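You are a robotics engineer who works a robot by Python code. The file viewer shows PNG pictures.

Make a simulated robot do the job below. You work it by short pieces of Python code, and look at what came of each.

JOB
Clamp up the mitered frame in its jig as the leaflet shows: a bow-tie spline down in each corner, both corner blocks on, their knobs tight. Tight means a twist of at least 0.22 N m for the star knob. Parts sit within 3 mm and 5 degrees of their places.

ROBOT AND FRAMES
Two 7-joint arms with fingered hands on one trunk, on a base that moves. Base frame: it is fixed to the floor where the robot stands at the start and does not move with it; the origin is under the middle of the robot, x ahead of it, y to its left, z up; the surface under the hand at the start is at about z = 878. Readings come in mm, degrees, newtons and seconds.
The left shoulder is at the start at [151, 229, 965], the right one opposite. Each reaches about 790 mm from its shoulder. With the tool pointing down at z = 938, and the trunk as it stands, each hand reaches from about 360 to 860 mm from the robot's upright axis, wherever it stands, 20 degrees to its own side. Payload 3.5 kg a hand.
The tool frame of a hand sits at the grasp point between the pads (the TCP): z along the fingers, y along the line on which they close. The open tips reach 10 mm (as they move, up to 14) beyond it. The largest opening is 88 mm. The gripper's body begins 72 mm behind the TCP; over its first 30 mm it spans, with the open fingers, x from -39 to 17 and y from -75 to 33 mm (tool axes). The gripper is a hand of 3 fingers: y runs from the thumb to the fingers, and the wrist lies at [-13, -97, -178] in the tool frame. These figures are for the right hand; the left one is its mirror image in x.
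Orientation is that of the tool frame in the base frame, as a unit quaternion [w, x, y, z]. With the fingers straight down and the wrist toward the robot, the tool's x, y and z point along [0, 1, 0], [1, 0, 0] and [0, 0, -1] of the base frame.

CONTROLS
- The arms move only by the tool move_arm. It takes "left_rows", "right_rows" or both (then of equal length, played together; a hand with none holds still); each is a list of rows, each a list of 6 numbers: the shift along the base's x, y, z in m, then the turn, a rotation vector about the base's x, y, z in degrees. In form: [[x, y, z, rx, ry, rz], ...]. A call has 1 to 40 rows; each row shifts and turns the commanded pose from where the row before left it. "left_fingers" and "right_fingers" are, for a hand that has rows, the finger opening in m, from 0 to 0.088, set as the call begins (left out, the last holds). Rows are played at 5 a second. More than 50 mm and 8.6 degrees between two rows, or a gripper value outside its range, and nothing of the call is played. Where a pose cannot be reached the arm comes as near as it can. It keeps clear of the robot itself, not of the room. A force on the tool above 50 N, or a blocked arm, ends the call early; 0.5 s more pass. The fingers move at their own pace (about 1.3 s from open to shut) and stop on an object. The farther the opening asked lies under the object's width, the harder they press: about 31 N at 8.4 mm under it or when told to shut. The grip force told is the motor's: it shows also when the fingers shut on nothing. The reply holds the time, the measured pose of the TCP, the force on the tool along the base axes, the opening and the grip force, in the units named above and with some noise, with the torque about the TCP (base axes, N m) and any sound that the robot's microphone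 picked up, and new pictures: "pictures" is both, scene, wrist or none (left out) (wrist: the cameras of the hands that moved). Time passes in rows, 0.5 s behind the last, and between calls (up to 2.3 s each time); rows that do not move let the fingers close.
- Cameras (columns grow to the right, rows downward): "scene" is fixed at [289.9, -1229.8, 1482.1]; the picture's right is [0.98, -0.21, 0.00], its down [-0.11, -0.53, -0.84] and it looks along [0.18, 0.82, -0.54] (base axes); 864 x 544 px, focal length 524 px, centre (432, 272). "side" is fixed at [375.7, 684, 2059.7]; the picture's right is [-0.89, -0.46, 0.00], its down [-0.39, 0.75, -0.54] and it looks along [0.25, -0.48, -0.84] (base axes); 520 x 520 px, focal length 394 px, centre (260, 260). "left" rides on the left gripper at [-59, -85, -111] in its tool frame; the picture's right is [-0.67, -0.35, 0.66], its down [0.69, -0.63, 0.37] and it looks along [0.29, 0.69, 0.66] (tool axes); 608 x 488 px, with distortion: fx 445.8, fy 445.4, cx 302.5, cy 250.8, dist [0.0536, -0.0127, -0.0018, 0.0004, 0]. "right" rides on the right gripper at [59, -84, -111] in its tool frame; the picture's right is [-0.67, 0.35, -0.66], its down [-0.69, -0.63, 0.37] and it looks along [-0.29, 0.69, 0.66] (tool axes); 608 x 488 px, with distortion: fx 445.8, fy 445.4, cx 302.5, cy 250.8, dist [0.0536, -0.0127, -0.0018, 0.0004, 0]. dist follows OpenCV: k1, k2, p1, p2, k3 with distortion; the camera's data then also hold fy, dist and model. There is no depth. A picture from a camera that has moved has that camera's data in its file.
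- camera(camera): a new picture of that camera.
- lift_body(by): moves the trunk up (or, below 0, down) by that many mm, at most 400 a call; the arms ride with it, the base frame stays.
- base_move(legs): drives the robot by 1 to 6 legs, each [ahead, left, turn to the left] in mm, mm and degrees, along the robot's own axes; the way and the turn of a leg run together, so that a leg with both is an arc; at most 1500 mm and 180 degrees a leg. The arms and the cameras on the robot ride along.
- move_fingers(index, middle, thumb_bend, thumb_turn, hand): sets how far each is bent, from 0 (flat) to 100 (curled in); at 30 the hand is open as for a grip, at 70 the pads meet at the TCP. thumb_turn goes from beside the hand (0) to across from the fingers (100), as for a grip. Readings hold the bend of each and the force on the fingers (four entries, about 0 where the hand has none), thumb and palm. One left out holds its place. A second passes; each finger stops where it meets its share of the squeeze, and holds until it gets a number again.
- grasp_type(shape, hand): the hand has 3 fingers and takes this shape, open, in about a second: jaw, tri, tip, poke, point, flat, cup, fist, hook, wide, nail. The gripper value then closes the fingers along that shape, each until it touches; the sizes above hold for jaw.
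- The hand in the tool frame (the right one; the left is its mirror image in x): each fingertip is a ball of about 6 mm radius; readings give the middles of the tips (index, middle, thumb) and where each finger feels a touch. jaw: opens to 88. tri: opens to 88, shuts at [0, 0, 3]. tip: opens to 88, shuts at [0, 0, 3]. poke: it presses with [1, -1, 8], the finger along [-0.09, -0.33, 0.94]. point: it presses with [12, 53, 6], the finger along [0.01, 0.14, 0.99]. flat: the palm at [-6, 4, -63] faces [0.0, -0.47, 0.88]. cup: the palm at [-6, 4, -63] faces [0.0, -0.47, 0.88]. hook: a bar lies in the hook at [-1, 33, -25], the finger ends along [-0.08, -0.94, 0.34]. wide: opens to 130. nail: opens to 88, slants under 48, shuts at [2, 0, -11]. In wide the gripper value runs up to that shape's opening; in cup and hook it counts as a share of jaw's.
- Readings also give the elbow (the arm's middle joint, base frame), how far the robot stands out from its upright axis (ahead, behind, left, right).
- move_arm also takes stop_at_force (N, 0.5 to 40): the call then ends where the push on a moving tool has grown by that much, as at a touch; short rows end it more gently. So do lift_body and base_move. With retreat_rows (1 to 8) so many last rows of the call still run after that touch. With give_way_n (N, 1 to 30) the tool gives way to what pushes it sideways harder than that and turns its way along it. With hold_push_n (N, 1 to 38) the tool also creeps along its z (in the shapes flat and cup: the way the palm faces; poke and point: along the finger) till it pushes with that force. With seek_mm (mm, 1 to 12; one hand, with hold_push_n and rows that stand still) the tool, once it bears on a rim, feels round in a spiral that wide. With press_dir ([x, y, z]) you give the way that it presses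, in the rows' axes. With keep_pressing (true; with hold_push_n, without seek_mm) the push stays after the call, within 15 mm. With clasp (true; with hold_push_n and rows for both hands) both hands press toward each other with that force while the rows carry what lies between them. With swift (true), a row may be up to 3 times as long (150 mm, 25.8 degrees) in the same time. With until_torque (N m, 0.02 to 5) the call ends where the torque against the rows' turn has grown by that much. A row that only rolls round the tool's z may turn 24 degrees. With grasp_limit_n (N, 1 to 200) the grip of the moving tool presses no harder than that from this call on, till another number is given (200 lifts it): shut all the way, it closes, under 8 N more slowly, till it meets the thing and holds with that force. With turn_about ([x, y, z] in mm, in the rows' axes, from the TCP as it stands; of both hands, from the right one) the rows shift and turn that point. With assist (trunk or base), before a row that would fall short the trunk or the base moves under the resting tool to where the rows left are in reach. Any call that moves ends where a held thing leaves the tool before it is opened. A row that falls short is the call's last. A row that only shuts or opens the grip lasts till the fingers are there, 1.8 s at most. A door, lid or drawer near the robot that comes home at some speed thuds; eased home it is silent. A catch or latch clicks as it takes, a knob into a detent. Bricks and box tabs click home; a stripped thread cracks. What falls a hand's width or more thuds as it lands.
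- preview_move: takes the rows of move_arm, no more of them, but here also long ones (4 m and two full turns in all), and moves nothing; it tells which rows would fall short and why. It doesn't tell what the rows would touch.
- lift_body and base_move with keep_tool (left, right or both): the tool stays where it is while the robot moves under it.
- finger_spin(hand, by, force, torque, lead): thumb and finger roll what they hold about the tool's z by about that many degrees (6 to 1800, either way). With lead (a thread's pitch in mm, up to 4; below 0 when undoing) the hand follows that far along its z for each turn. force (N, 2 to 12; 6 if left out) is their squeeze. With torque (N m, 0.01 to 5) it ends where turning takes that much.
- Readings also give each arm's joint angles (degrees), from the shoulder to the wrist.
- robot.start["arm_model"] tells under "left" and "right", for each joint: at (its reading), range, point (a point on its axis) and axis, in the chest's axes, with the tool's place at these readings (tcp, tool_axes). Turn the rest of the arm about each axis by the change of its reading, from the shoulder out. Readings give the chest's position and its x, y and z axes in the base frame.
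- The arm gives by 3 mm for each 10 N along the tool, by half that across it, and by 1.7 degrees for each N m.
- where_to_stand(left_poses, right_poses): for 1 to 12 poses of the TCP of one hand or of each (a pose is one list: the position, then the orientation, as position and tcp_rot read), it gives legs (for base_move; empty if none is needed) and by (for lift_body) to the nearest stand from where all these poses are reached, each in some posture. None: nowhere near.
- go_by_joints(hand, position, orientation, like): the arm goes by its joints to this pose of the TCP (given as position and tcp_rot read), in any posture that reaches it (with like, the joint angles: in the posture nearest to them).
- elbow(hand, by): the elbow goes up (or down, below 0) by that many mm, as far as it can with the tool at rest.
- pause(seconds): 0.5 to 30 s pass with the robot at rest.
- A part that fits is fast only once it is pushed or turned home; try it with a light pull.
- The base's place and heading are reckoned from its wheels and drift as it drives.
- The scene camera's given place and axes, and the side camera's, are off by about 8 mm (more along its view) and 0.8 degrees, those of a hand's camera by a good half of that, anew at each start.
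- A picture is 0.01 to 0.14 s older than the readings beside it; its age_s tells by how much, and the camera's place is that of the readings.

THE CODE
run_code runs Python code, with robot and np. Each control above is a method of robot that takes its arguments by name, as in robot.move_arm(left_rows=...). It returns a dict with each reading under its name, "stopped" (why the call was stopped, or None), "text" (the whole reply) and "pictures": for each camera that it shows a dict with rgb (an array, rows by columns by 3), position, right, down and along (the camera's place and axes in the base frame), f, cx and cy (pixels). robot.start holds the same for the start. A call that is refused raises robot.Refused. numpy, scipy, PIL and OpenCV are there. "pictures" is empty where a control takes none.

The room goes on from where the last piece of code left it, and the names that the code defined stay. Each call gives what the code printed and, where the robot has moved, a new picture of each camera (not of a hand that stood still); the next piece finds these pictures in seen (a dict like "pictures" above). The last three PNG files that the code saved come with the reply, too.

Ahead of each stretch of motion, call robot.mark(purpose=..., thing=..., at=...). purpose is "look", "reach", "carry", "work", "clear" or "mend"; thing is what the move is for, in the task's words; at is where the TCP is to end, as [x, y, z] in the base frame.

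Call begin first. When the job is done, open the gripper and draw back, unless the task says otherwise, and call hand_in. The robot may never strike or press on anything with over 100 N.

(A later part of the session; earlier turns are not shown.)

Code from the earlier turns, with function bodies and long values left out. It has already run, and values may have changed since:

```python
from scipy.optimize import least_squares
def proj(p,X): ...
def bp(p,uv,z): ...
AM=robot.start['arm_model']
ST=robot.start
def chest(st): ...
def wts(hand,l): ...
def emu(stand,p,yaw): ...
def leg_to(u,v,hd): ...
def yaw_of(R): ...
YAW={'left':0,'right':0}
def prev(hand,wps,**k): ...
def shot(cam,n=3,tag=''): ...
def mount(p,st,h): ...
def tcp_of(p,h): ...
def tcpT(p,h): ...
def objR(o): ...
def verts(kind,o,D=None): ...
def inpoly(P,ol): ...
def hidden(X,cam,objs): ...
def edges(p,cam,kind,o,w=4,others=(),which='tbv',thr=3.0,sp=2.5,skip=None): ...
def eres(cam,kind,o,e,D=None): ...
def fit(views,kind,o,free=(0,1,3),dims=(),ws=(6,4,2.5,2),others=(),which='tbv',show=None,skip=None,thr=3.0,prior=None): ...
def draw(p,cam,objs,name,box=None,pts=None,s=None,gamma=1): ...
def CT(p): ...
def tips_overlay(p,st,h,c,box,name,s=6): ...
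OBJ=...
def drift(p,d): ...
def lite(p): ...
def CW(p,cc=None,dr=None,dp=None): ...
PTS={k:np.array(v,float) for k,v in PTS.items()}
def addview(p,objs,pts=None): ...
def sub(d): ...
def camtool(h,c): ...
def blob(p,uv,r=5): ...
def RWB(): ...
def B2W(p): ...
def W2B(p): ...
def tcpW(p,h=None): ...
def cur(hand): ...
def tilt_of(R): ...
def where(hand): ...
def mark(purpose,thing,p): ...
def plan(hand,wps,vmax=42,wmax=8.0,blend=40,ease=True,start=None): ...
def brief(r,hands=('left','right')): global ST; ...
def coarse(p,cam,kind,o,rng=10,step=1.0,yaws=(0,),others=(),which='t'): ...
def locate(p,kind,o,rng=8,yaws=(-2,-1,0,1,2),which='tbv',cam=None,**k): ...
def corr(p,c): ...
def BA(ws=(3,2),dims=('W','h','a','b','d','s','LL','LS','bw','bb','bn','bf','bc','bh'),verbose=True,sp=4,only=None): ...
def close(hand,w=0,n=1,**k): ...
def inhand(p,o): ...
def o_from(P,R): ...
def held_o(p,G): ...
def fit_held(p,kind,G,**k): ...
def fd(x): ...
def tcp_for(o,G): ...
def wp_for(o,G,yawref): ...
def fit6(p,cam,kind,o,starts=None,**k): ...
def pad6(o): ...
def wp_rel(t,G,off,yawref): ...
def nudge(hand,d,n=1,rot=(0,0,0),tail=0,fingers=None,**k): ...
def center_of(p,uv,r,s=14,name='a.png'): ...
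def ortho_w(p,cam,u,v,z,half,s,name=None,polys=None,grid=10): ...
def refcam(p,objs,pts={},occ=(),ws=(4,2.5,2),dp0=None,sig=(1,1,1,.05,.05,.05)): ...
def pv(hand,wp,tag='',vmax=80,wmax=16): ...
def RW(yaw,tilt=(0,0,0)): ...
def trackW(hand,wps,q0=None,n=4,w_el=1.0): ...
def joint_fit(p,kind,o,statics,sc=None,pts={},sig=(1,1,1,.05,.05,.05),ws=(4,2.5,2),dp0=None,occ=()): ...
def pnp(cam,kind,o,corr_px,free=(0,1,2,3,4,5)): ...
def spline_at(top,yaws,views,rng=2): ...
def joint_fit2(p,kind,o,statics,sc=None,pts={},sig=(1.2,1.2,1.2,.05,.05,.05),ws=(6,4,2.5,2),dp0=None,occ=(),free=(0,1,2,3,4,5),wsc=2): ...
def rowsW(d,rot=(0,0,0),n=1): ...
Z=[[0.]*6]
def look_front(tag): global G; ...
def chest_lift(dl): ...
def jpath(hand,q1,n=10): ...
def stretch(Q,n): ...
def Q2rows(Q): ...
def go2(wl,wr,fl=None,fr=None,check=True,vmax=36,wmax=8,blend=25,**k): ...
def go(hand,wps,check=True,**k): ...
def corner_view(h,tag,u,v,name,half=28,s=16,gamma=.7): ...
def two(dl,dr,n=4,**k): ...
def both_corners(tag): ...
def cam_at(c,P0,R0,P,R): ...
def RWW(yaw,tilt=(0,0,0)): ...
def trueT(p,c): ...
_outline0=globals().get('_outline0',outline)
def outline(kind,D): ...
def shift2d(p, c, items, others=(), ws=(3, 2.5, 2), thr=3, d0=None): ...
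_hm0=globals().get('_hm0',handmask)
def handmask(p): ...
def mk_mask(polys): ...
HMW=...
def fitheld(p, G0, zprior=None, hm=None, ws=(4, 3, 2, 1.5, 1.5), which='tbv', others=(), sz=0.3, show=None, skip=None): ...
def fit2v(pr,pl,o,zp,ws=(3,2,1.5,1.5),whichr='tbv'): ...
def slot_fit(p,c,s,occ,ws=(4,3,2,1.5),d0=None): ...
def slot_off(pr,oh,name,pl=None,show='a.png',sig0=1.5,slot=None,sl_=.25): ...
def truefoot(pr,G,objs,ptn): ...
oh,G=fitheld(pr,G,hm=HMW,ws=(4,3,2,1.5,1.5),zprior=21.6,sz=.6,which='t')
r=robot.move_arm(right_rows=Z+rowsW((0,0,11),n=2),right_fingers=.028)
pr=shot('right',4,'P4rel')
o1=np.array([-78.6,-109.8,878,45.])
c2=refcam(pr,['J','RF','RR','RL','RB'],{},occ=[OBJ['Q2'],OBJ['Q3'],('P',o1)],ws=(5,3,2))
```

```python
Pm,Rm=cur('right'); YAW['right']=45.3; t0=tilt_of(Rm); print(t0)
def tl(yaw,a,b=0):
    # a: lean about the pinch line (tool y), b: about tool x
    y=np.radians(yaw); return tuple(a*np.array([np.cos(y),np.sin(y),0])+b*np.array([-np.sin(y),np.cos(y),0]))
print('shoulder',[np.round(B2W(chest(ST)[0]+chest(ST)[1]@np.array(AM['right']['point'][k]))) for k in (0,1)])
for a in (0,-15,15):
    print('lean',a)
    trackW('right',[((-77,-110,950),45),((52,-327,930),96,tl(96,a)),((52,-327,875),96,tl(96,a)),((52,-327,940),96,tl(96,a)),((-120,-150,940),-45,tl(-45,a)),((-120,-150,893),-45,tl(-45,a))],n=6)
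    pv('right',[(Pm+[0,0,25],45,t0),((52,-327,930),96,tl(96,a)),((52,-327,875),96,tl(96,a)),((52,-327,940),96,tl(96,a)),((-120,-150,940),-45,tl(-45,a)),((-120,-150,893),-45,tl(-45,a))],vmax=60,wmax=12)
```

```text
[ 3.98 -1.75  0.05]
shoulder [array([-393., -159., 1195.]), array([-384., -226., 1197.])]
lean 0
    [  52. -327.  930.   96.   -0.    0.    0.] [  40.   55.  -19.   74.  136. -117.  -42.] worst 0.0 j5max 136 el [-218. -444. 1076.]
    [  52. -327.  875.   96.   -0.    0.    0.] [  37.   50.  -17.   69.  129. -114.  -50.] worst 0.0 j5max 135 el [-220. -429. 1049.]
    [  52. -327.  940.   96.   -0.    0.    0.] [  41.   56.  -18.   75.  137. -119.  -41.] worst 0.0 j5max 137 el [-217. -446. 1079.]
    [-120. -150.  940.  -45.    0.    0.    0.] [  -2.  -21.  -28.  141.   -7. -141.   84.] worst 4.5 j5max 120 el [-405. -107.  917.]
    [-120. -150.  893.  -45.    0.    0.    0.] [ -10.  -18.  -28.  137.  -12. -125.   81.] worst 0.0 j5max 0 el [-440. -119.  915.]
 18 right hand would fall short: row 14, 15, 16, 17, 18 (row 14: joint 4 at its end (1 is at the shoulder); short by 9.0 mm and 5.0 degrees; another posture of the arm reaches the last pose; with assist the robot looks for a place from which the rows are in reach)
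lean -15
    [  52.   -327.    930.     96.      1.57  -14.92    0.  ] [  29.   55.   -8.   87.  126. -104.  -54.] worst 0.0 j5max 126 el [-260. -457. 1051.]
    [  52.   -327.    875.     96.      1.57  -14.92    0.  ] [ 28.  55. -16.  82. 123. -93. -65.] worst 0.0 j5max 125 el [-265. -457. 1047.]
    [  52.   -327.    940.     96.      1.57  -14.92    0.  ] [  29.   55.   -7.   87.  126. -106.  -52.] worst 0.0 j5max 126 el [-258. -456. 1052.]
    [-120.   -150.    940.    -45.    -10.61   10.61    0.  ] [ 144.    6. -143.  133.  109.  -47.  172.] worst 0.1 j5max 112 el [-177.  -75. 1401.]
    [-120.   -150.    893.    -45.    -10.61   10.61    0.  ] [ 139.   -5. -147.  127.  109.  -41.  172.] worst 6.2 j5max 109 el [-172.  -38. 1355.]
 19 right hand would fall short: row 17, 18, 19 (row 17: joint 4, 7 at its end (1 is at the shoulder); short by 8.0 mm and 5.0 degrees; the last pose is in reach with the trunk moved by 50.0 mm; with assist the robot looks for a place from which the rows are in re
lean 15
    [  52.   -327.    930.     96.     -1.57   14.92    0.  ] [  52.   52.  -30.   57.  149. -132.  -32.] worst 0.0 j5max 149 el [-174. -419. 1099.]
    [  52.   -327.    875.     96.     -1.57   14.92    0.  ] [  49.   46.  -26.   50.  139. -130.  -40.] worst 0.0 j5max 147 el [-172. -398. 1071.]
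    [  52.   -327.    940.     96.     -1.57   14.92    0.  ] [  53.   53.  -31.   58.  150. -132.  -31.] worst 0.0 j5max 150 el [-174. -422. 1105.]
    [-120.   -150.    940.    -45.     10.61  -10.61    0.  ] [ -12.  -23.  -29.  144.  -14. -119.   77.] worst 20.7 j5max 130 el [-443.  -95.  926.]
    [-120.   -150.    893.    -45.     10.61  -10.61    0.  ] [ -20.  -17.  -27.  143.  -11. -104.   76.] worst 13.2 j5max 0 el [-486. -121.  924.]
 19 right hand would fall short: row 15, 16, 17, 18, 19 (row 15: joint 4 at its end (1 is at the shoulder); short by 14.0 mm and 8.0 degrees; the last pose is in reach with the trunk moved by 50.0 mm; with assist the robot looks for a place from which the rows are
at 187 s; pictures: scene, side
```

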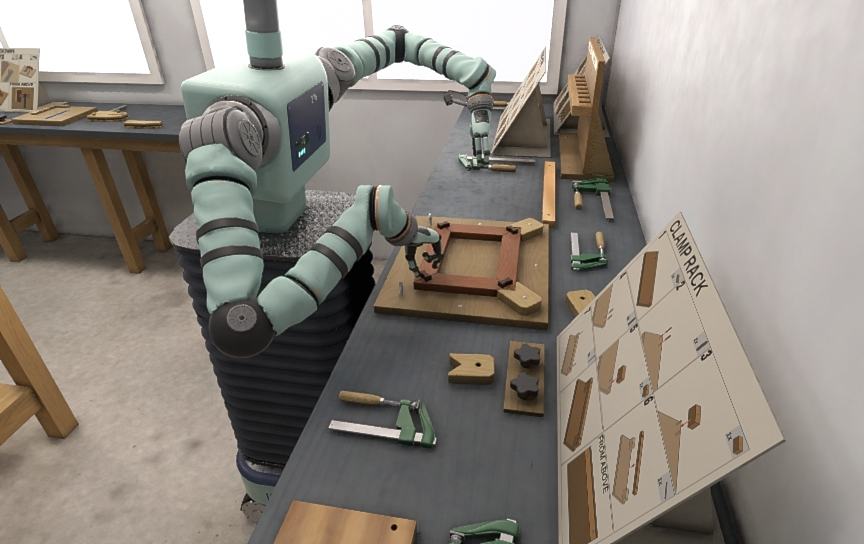

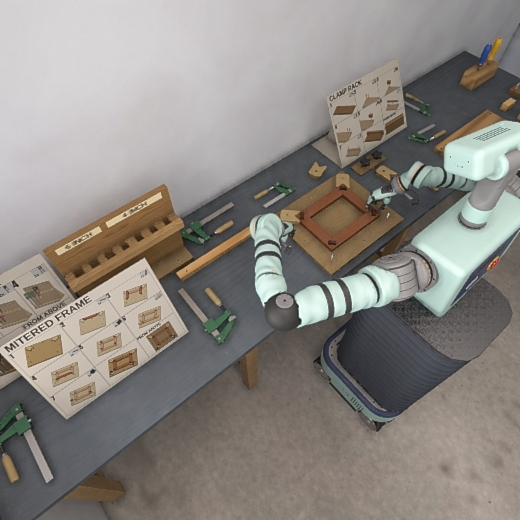

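```python
print(r['text'][-900:])
def pvs(wps,sh,tag='',start=None):
    sh=np.array(sh,float)
    w=[(Pm+[0,0,25],45,t0)]+[(np.array(a[0])-sh,)+tuple(a[1:]) for a in wps]
    return pv('right',w,tag,vmax=60,wmax=12)
for sh in [(-60,0,0),(-90,0,0),(-60,0,50),(-40,60,50),(-80,60,0),(0,0,55)]:
  for a in (0,-12):
    pvs([((52,-327,930),96,tl(96,a)),((52,-327,875),96,tl(96,a)),((52,-327,940),96,tl(96,a)),((-120,-150,940),-45,tl(-45,a)),((-120,-150,893),-45,tl(-45,a))],sh,str((sh,a)))
pvs([((229,-109,935),20.7),((229,-109,875),20.7),((229,-109,945),20.7),((-120,150,945),45),((-120,150,893),45)],(0,0,0),'B2')
pvs([((229,-109,935),20.7),((229,-109,875),20.7),((229,-109,945),20.7),((-120,150,945),45),((-120,150,893),45)],(0,0,55),'B2 up')
```

```text
nt angles: [52.1, 90.3, -52.7, 114.6, 133.6, -60.4, -29.6]
left_elbow: [515.6, 307.2, 1223.8]
right_position: [446.7, -366.9, 918.4]
right_tcp_rot: [0.009, 0.559, 0.828, 0.036]
right_ft_force: [0.5, 0.2, 1.4]
right_torque: [-0.01, 0.02, 0.02]
right_width: 28.3
right_grasp_force: 0.2
right_shape: tip
right_bend: [57.0, 93.0, 57.0, 100.0]
right_finger forces: [0.1, 0.1, 0.1, 0.0, 0.0, 0.0]
right_fingertips: [[0.0, 21.4, 2.5], [-7.7, -3.5, -40.2], [-0.6, -21.5, 3.2]]
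right_joint angles: [21.3, 49.8, -32.0, 138.0, 66.9, -84.1, 44.4]
right_elbow: [132.3, -589.1, 1006.9]
right joints allow a turn about the tool's z of: [90.0, -280.0]
trunk travel left (down, up): [-274.0, 180.0]
robot x, y, heading: [173.5, -115.1, -22.7]
stands out: [450.0, 247.0, 593.0, 526.0]
chest position: [170.9, -114.6, 1197.8]
chest axes: [[0.9179, -0.3867, -0.0895], [0.3882, 0.9216, -0.0005], [0.0827, -0.0343, 0.996]]
((-60, 0, 0), 0) 19 every row is in reach
((-60, 0, 0), -12) 19 right hand would fall short: row 19 (row 19: the arm would meet the robot's body; short by 9.0 mm and 1.0 degrees; another posture of the arm reaches the last pose; with assist the robot looks for a place from which the rows are in reach)
((-90, 0, 0), 0) 19 every row is in reach
((-90, 0, 0), -12) 19 every row is in reach
((-60, 0, 50), 0) 19 every row is in reach
((-60, 0, 50), -12) 19 every row is in reach
((-40, 60, 50), 0) 20 every row is in reach
((-40, 60, 50), -12) 20 every row is in reach
((-80, 60, 0), 0) 20 right hand would fall short: row 7 (row 7: the arm is stretched; short by 11.0 mm and 1.0 degrees; another posture of the arm reaches the last pose; with assist the robot looks for a place from which the rows are in reach)
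((-80, 60, 0), -12) 20 every row is in reach
((0, 0, 55), 0) 18 every row is in reach
((0, 0, 55), -12) 19 every row is in reach
B2 15 every row is in reach
B2 up 15 every row is in reach
at 187 s; pictures: scene, side
```

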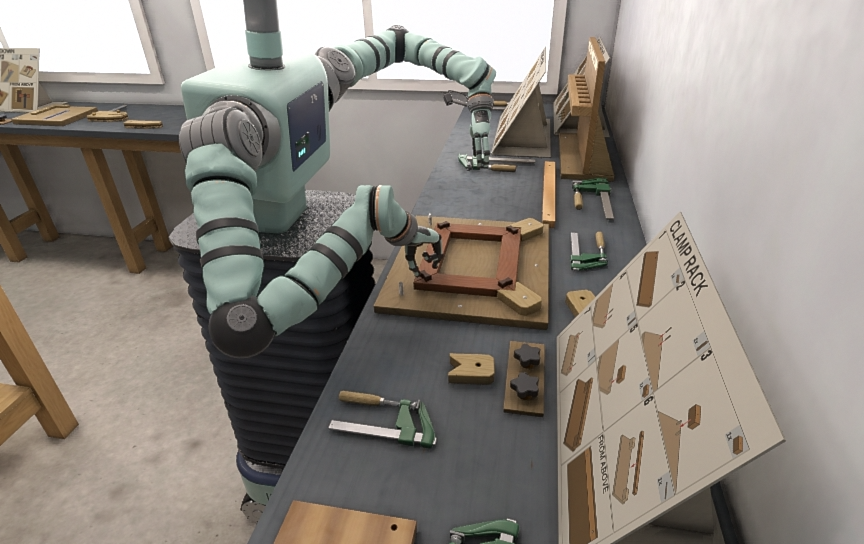

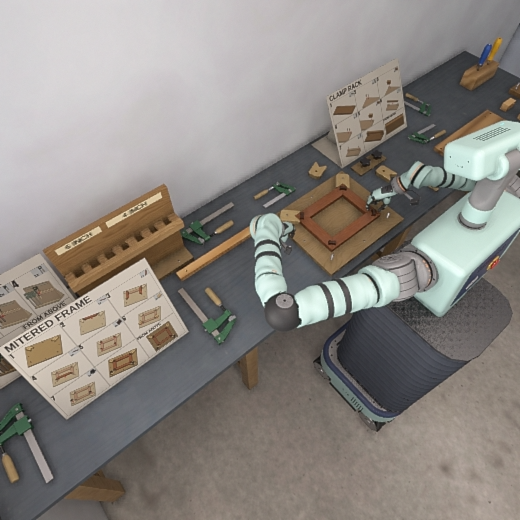

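```python
mark('clear','bow-tie spline',(-77,-110,978))
r=robot.lift_body(by=60); brief(r)
mark('reach','corner block',(229.5,-109.4,875))
r=robot.grasp_type(shape='jaw',hand='right'); brief(r,('right',))
Pm,Rm=cur('right'); YAW['right']=yaw_of(Rm)
ps=shot('side',4,'B2chk'); draw(ps,CW(ps),[OBJ['B2']],'b.png',box=(295,150,345,195))
def gripB(o,xg=2.,z=875.):
    return np.r_[np.array(o[:2])+xg*np.array([np.cos(np.radians(o[3])),np.sin(np.radians(o[3]))]),z]
tgt=gripB(OBJ['B2'][1])
go('right',[(tgt+[0,0,70],20.7),(tgt+[0,0,40],20.7)],fingers=68,vmax=40,blend=20,grasp_limit_n=14)
pr=shot('right',3,'B2hover')
o=locate(pr,'B',OBJ['B2'][1],rng=6,yaws=(-3,-1.5,0,1.5,3),show='a.png')
print(inhand(pr,pad6(o))[0])
```

```text
t 187.9 stopped: None
  left W [ -21.22  293.3  1058.27] yaw -72.32 tilt [-0.05  0.28] (read [ -21.1  291.9 1057.1] ) F [ 0.6 -0.3 -0.4] M [ 0.02 -0.01 -0.02] w 69.2 g 0.1 
     q [40.9, 82.0, -39.3, 110.4, 130.0, -70.1, -23.8] el [-287.  533. 1247.] ff [0.0, 0.0, 0.0, 0.0, 0.1, 0.2] tips [[-4.4, 38.4, 4.0], [10.2, 40.1, 3.3], [0.6, -39.1, 2.6]]
  right W [ -78.69 -109.79  978.14] yaw 45.61 tilt [ 3.81 -1.93] (read [ -77.4 -109.6  978.2] ) F [ 0.4 -0.5  0.2] M [-0.03  0.03  0.  ] w 28.3 g 0.1 
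     q [31.2, 59.7, -46.4, 135.5, 62.9, -70.4, 49.5] el [-260. -463. 1129.] ff [0.0, 0.0, 0.0, 0.0, 0.0, 0.0] tips [[0.0, 21.4, 2.5], [-7.7, -3.5, -40.2], [-0.6, -21.5, 3.2]]
t 188.8 stopped: None
  right W [ -77.67 -110.27  979.03] yaw 45.77 tilt [ 3.82 -1.85] (read [ -77.7 -110.4  979.4] ) F [0.3 0.1 0.2] M [-0.   -0.02  0.02] w 81.0 g 0.0 
     q [31.3, 59.8, -46.3, 135.7, 63.0, -70.5, 49.6] el [-259. -461. 1131.] ff [0.0, 0.0, 0.0, 0.0, 0.0, 0.1] tips [[4.1, 49.8, 1.9], [-9.2, 44.8, 3.6], [-0.1, -49.3, 2.1]]
t 191.4 stopped: None
  right W [ 229.25 -111.5   914.47] yaw 20.62 tilt [0.09 0.46] (read [ 229.1 -111.6  916. ] ) F [-0.3 -0.3  1. ] M [-0.04 -0.04 -0.  ] w 67.7 g 0.0 
     q [61.6, 23.9, -48.7, 47.5, 66.8, -56.0, 26.2] el [-119. -273. 1141.] ff [0.1, 0.1, 0.1, 0.0, 0.0, 0.0] tips [[4.6, 40.8, 2.6], [-9.3, 39.4, 3.0], [0.4, -40.7, 1.4]]
  >> ["right joints allow a turn about the tool's z of: [60.0, -20.0]"]
B [ 228.4  -109.81  860.    -69.2 ] {} n [184] med 0.16
[ 1.65  0.18 54.47]
at 191 s; pictures: scene, right, left, side, b.png, a.png
```

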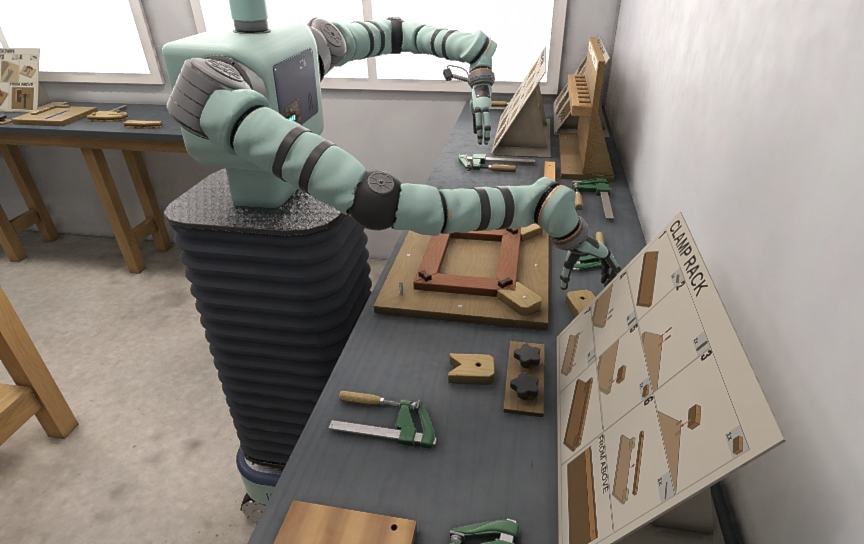

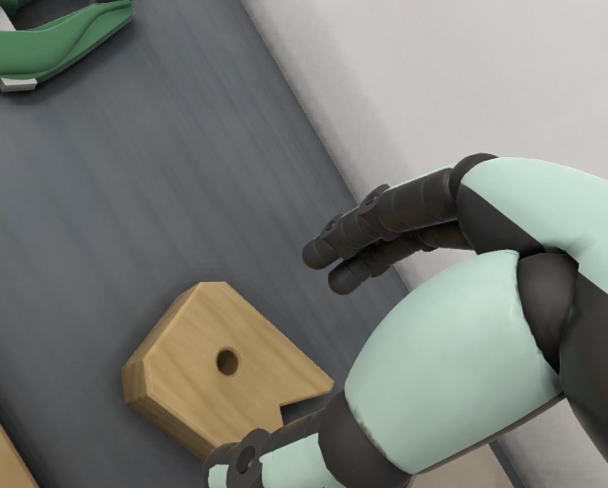

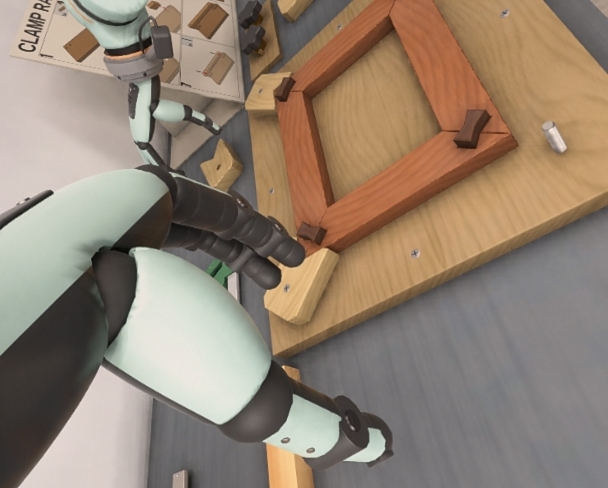

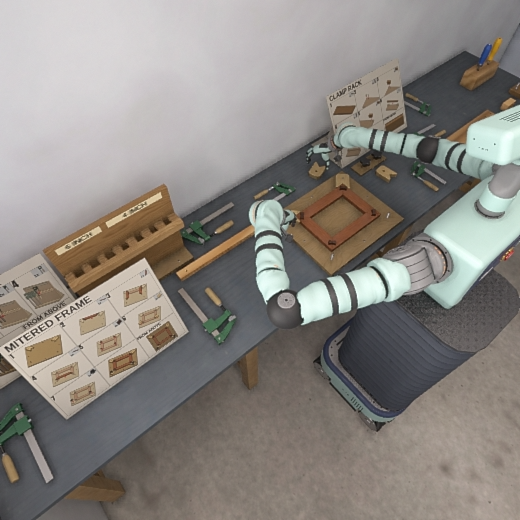

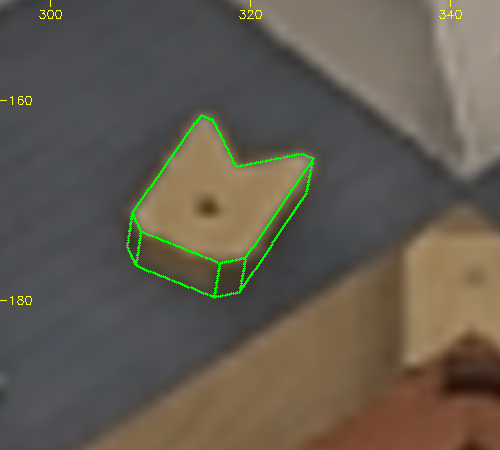

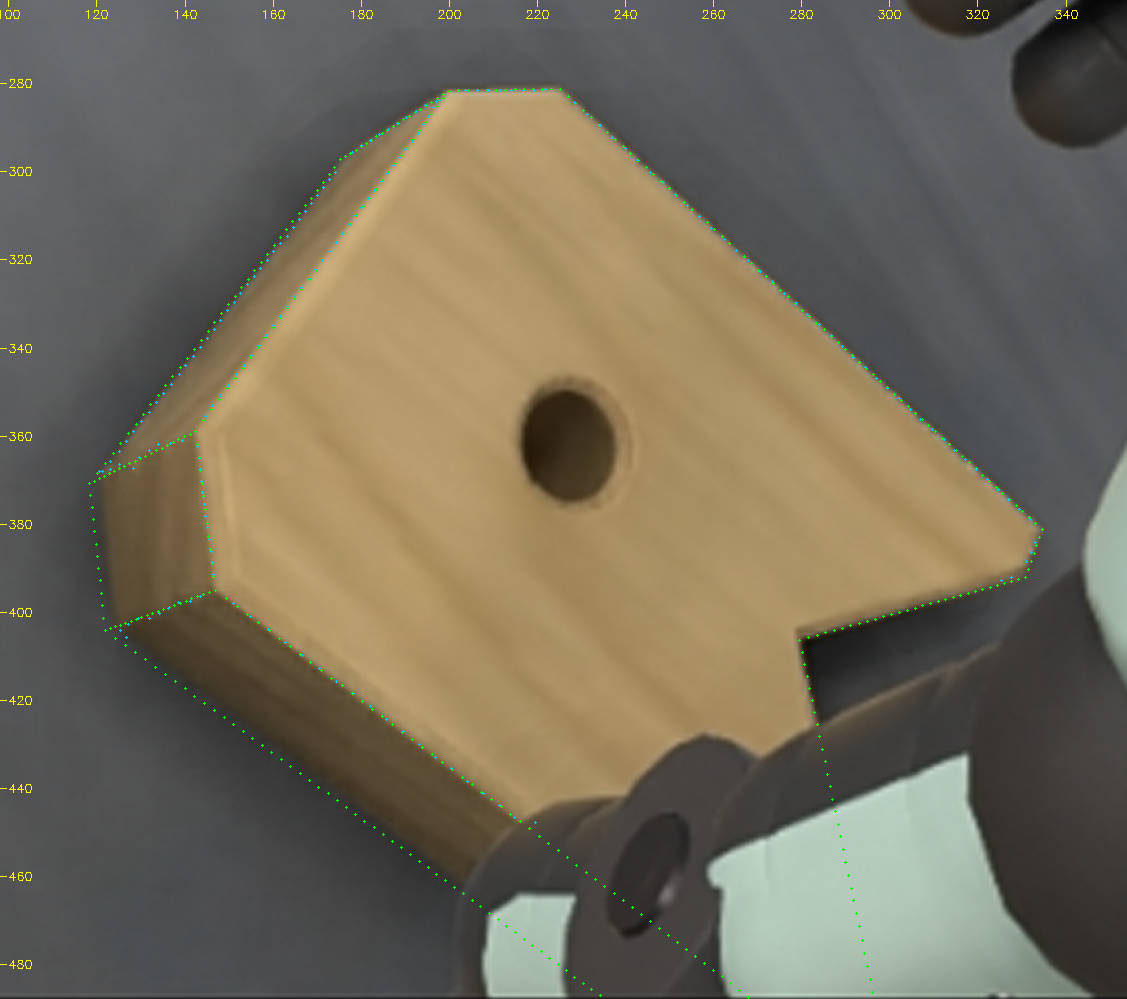

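```python
o2=fit([(pr,CW(pr))],'B',o,free=(0,1,2,3),dims=('bh',),ws=(4,3,2,1.5)); print(inhand(pr,pad6(o2))[0])
cB=CW(pr); X=bp(cB,np.array([(226.5,349.5),(227.5,374.8),(216.3,361),(237.5,363)]),878.8); print(X,np.linalg.norm(X[0]-X[1]),np.linalg.norm(X[2]-X[3]))
Pm,_=cur('right')
go('right',[(Pm+[.2,.3,-39.3],20.8)],vmax=16)
pr=shot('right',3,'B2pre'); o=locate(pr,'B',o,rng=3,yaws=(-1,0,1),which='t',show='a.png'); g=inhand(pr,pad6(o))[0]; print(g)
```

```text
B [ 228.53 -109.75  861.78  -69.15] {'bh': 17.74} n [191] med 0.11
[ 1.67  0.32 52.69]
[[ 231.49 -106.05  878.8 ]
 [ 226.4  -113.68  878.8 ]
 [ 225.35 -107.16  878.8 ]
 [ 232.6  -112.61  878.8 ]] 9.176107375599594 9.070721242361763
t 193.6 stopped: None
  right W [ 229.28 -110.5   875.89] yaw 20.60 tilt [ 0.01 -0.11] (read [ 230.3 -111.7  875.4] ) F [ 0.6  0.5 -0.5] M [ 0.04 -0.02  0.02] w 67.7 g 0.1 
     q [60.5, 19.7, -49.1, 38.7, 65.3, -48.2, 19.4] el [-120. -255. 1129.] ff [0.0, 0.0, 0.1, 0.0, 0.0, 0.0] tips [[4.6, 40.8, 2.6], [-9.3, 39.4, 3.0], [0.4, -40.7, 1.4]]
  >> ["right joints allow a turn about the tool's z of: [50.0, -10.0]"]
B [ 229.28 -108.67  860.    -69.16] {} n [86] med 0.17
[ 1.72  0.61 15.89]
at 194 s; pictures: scene, right, side, a.png
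```

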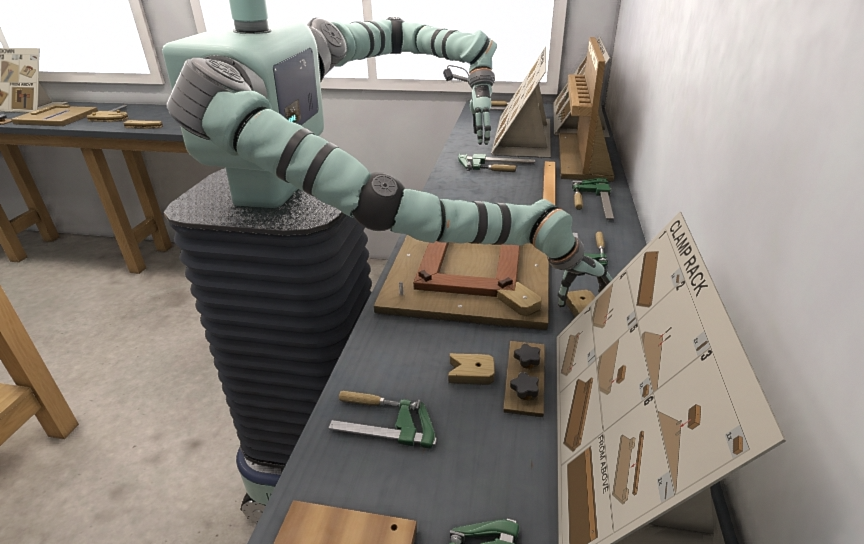

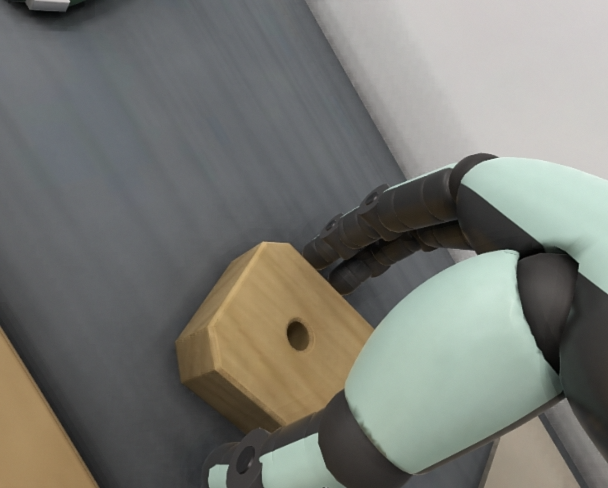

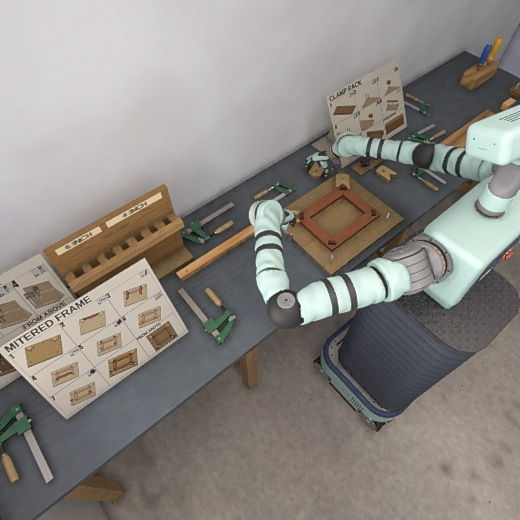

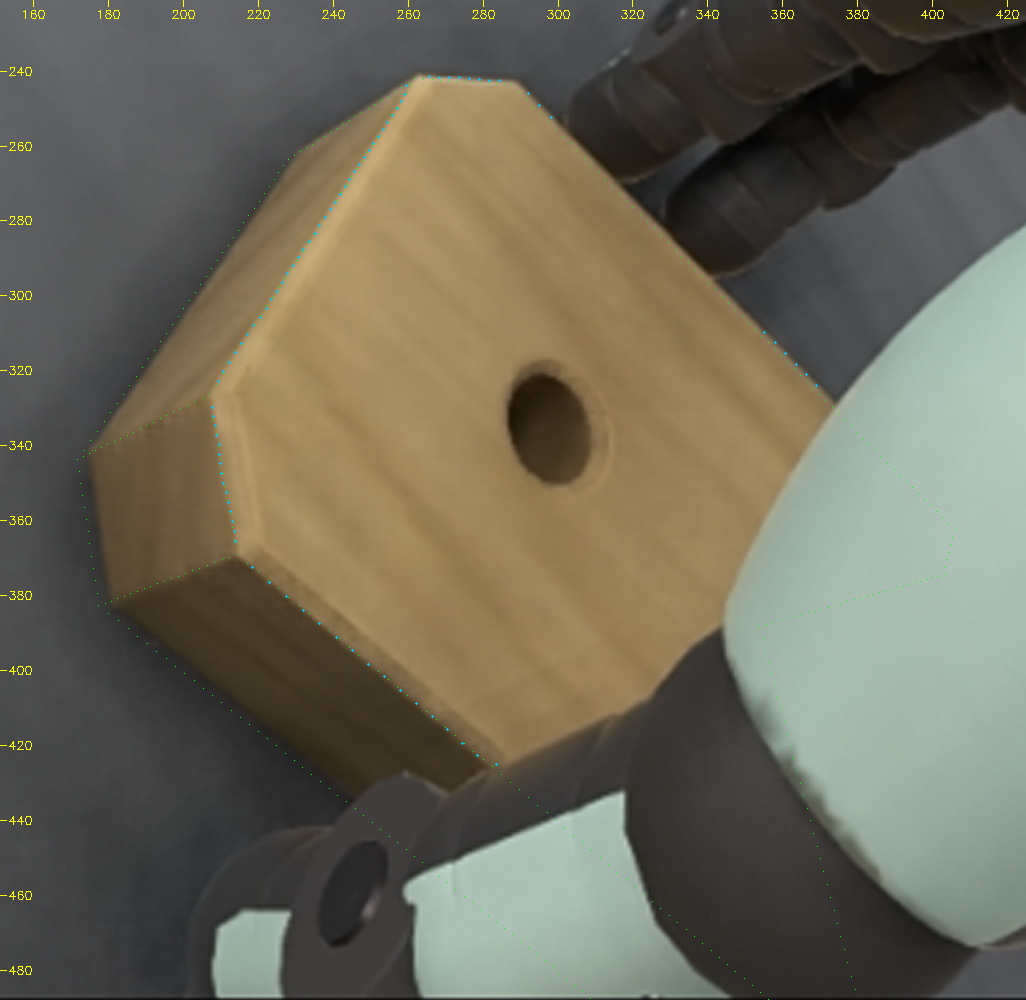

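```python
def outline(kind,D):
    if kind=='T': return np.array([(D['a'],0),(D['b'],D['d']),(-D['b'],D['d']),(-D['a'],0),(-D['b'],-D['d']),(D['b'],-D['d'])]),0.01
    if kind=='C': return _outline0('B',D)[0],17.7
    return _outline0(kind,D)
r=robot.move_arm(right_rows=Z,right_fingers=0,grasp_limit_n=14); brief(r,('right',))
pr=shot('right',3,'B2held')
HMB=mk_mask([[(225,487),(222,425),(250,405),(290,400),(325,385),(340,370),(365,310),(330,300),(300,262),(290,240),(330,200),(607,100),(607,487)]])
def fitblk(p,o0,show=None,ws=(6,4,3,2,1.5),zp=None,hm=HMB,which='tbv',others=()):
    p['hm']=hm; c=CW(p); o=pad6(o0); P,R=tcpW(p)
    for w in ws:
        e=edges(p,c,'C',o,w,others,which,thr=2.5,sp=1.5)
        def f(x): return np.r_[eres(c,'C',x,e),np.full(30,0. if zp is None else ((R.T@(x[:3]-P))[2]-zp)*.15)]
        sl=least_squares(f,o,loss='cauchy',f_scale=max(.4,w/5)); o=sl.x
    G=inhand(p,o); print('block',o,'G',G[0],'axis in tool',np.degrees(G[1][:2,2]),'n',len(e),'inl %.2f'%np.mean(np.abs(sl.fun[:-30])<.7))
    if show: draw(p,c,[('C',o)],show,pts=e[:,3:5],gamma=.8)
    return o,G
oh,G=fitblk(pr,np.r_[o[:2],861.2,o[3]],show='a.png')
```

```text
t 194.9 stopped: None
  right W [ 229.51 -110.56  876.05] yaw 20.58 tilt [ 0.04 -0.09] (read [ 230.5 -111.7  875.6] ) F [-0.8 -0.1 -0.3] M [ 0.02 -0.02  0.02] w 46.9 g 14.0 
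     q [60.6, 19.7, -49.0, 38.6, 65.4, -48.1, 19.2] el [-119. -253. 1129.] ff [6.1, 2.9, 0.0, 0.1, 9.0, 0.0] tips [[5.1, 30.1, 2.9], [-8.0, 29.6, 3.0], [-0.1, -30.1, 2.0]]
  >> ["right joints allow a turn about the tool's z of: [50.0, -10.0]"]
block [ 228.2  -108.56  863.23  -69.1     0.16   -0.19] G [ 2.33 -0.55 12.82] axis in tool [-0.07 -0.14] n 231 inl 0.96
at 195 s; pictures: scene, right, side, a.png
```

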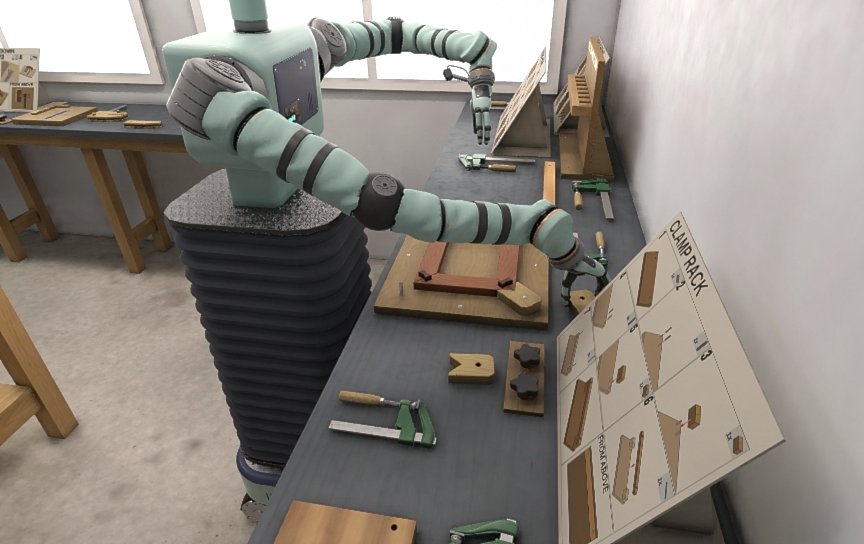

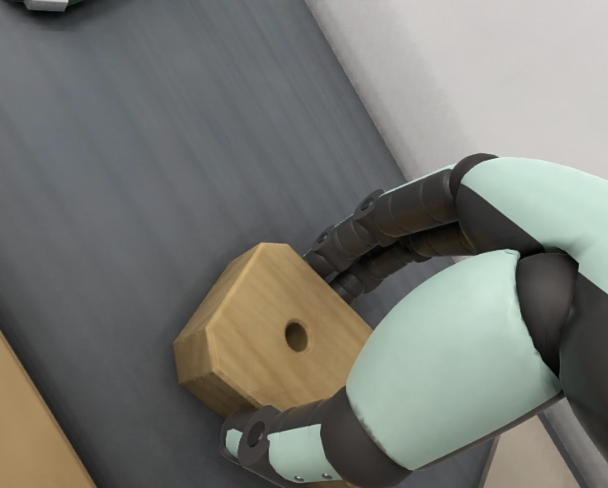

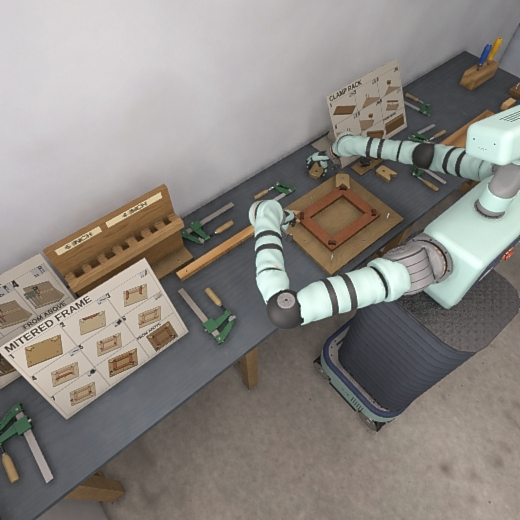

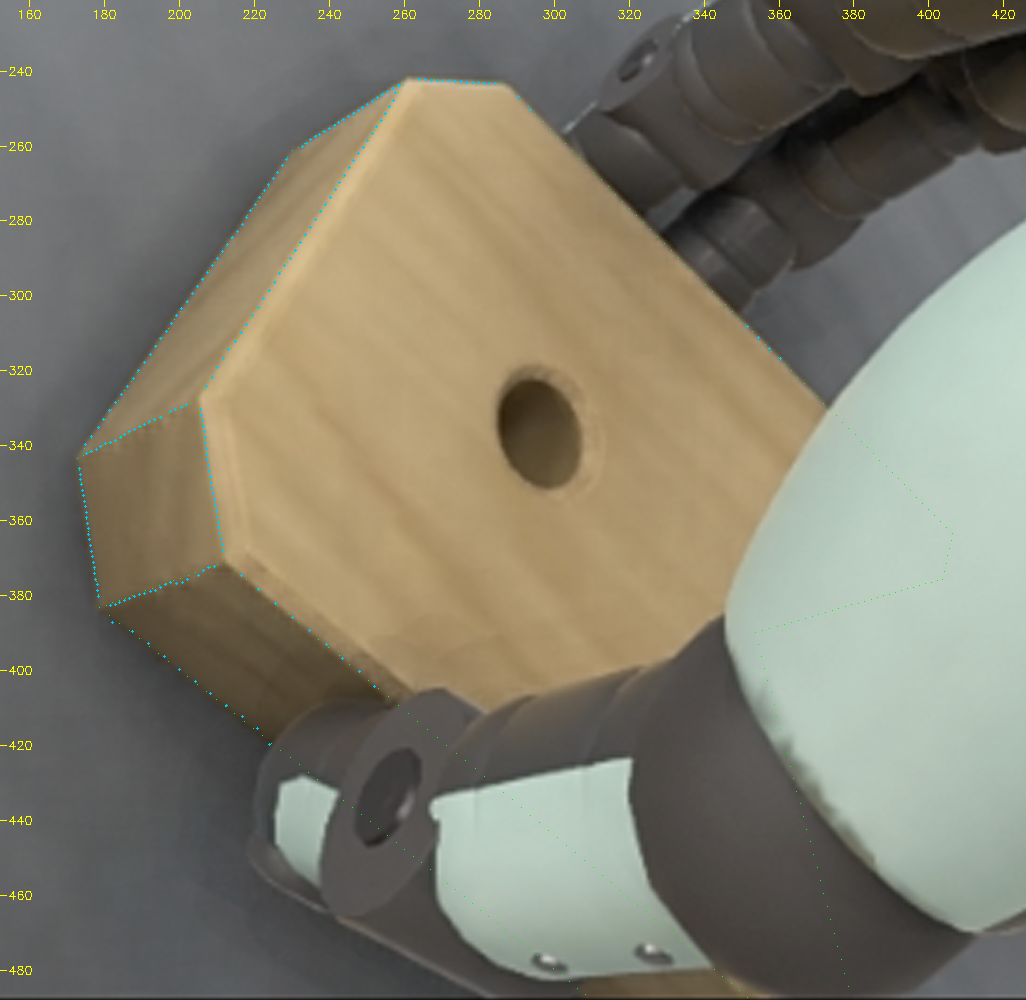

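```python
Pm,_=cur('right'); YAW['right']=20.6
w=wp_for(np.array([-120,149.9,914.5,-45,0,0.]),G,45); print(w)
mark('carry','corner block',w[0]-[0,0,35])
go('right',[(Pm+[0,0,72],20.6),(w[0]+[0,0,19],w[1],w[2]),w],vmax=36,blend=22)
pr=shot('right',4,'B2hov'); pl=shot('left',4,'B2hovL')
oh,G=fitblk(pr,held_o(pr,G),show='a.png',ws=(5,3,2,1.5),zp=12.8)
```

```text
(array([-117.96,  148.67,  927.32]), np.float64(44.68333251246495), array([-0.15,  0.04,  0.  ]))
t 199.4 stopped: None
  right W [-116.73  150.55  926.21] yaw 44.64 tilt [ 0.   -0.21] (read [-117.2  149.1  926.3] ) F [ 0.1 -0.1  0.1] M [0.01 0.01 0.02] w 45.4 g 13.9 
     q [47.8, 8.7, -70.2, 106.8, 47.5, -96.3, 78.6] el [-176. -213. 1055.] ff [9.2, 4.6, 0.0, 0.0, 13.8, 0.1] tips [[5.5, 28.2, 2.8], [-10.5, 28.7, 2.9], [-0.1, -30.1, 2.8]]
  >> ["right joints allow a turn about the tool's z of: [40.0, -150.0]"]
block [-118.25  151.98  912.64  -45.13    0.73   -0.71] G [ 2.12 -0.11 13.56] axis in tool [-0.17 -0.86] n 224 inl 0.90
at 199 s; pictures: scene, right, side, a.png
```

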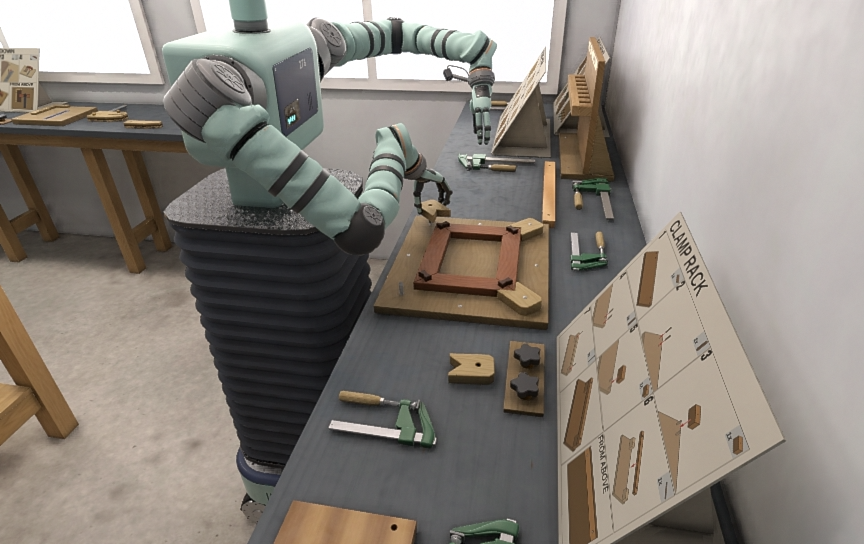

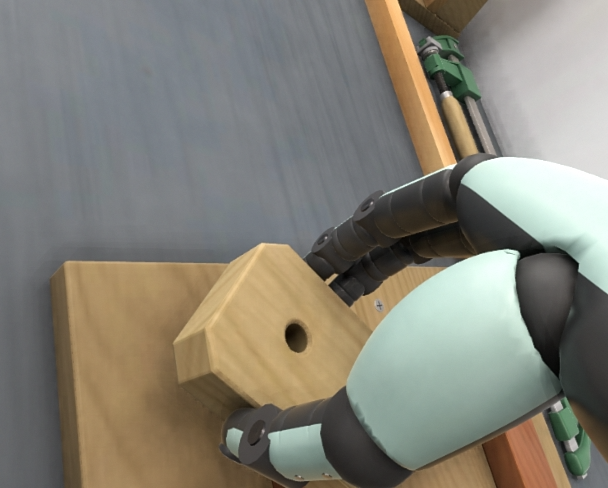

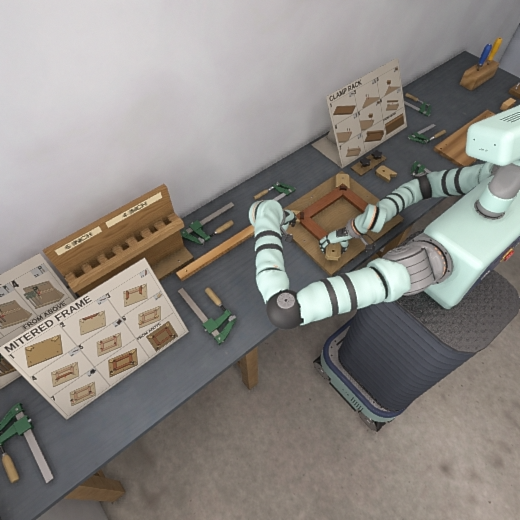

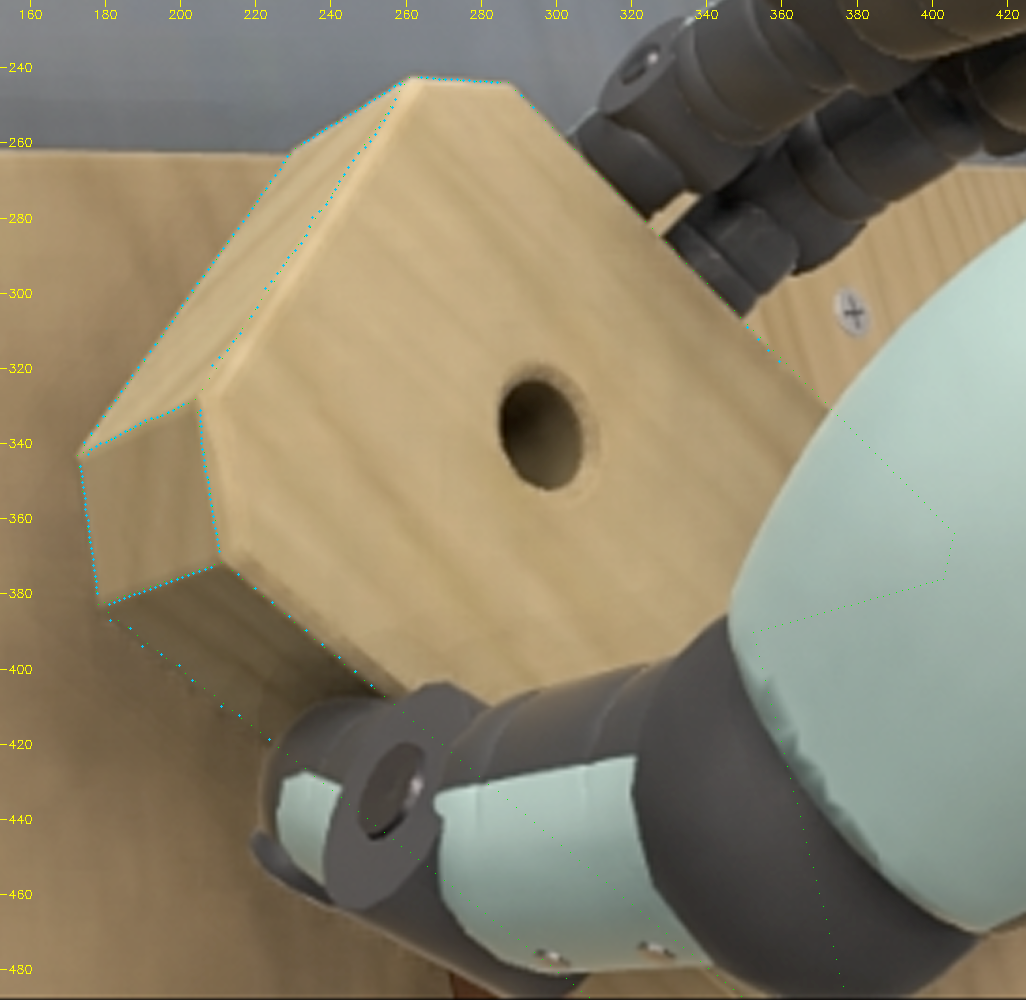

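```python
pr['hm']=_hm0(pr)|HMB&~mk_mask([[(355,305),(385,275),(420,262),(440,262),(380,330)]])
c=CW(pr); c2=refcam(pr,['J','RB'],{'SL':blob(pr,proj(c,PTS['SL']),8)},occ=[('C',oh)],ws=(5,3,2))
Pt,Rt=trueT(pr,c2); ot=o_from(Pt+Rt@G[0],Rt@G[1]); print('right view',ot)
draw(pr,c2,[OBJ['J'],('C',ot)],'a.png',box=(30,220,608,488),s=2.4)
pl['hm']=_hm0(pl)|mk_mask([[(520,0),(607,0),(607,110),(560,110),(520,90)]])
cl=CW(pl); c3=refcam(pl,['J','RL','RB','FL'],{'SL':blob(pl,proj(cl,PTS['SL']),6)},occ=[('C',oh),OBJ['Q2'],OBJ['Q3']],ws=(5,3,2))
draw(pl,c3,[('C',ot),OBJ['RL'],OBJ['J']],'b.png',box=(430,40,608,220))
```

```text
refcam shift [-0.26 -0.65 -0.42] rot [-0.01 -0.    0.  ] n [9, 0] {'SL': [-0.0, 0.0]}
right view [-118.51  151.34  912.21  -45.14    0.74   -0.7 ]
refcam shift [ 0.4  -0.16 -0.63] rot [ 0.02 -0.    0.13] n [83, 87, 109, 80] {'SL': [-0.2, -0.2]}
at 199 s; pictures: a.png, b.png
```

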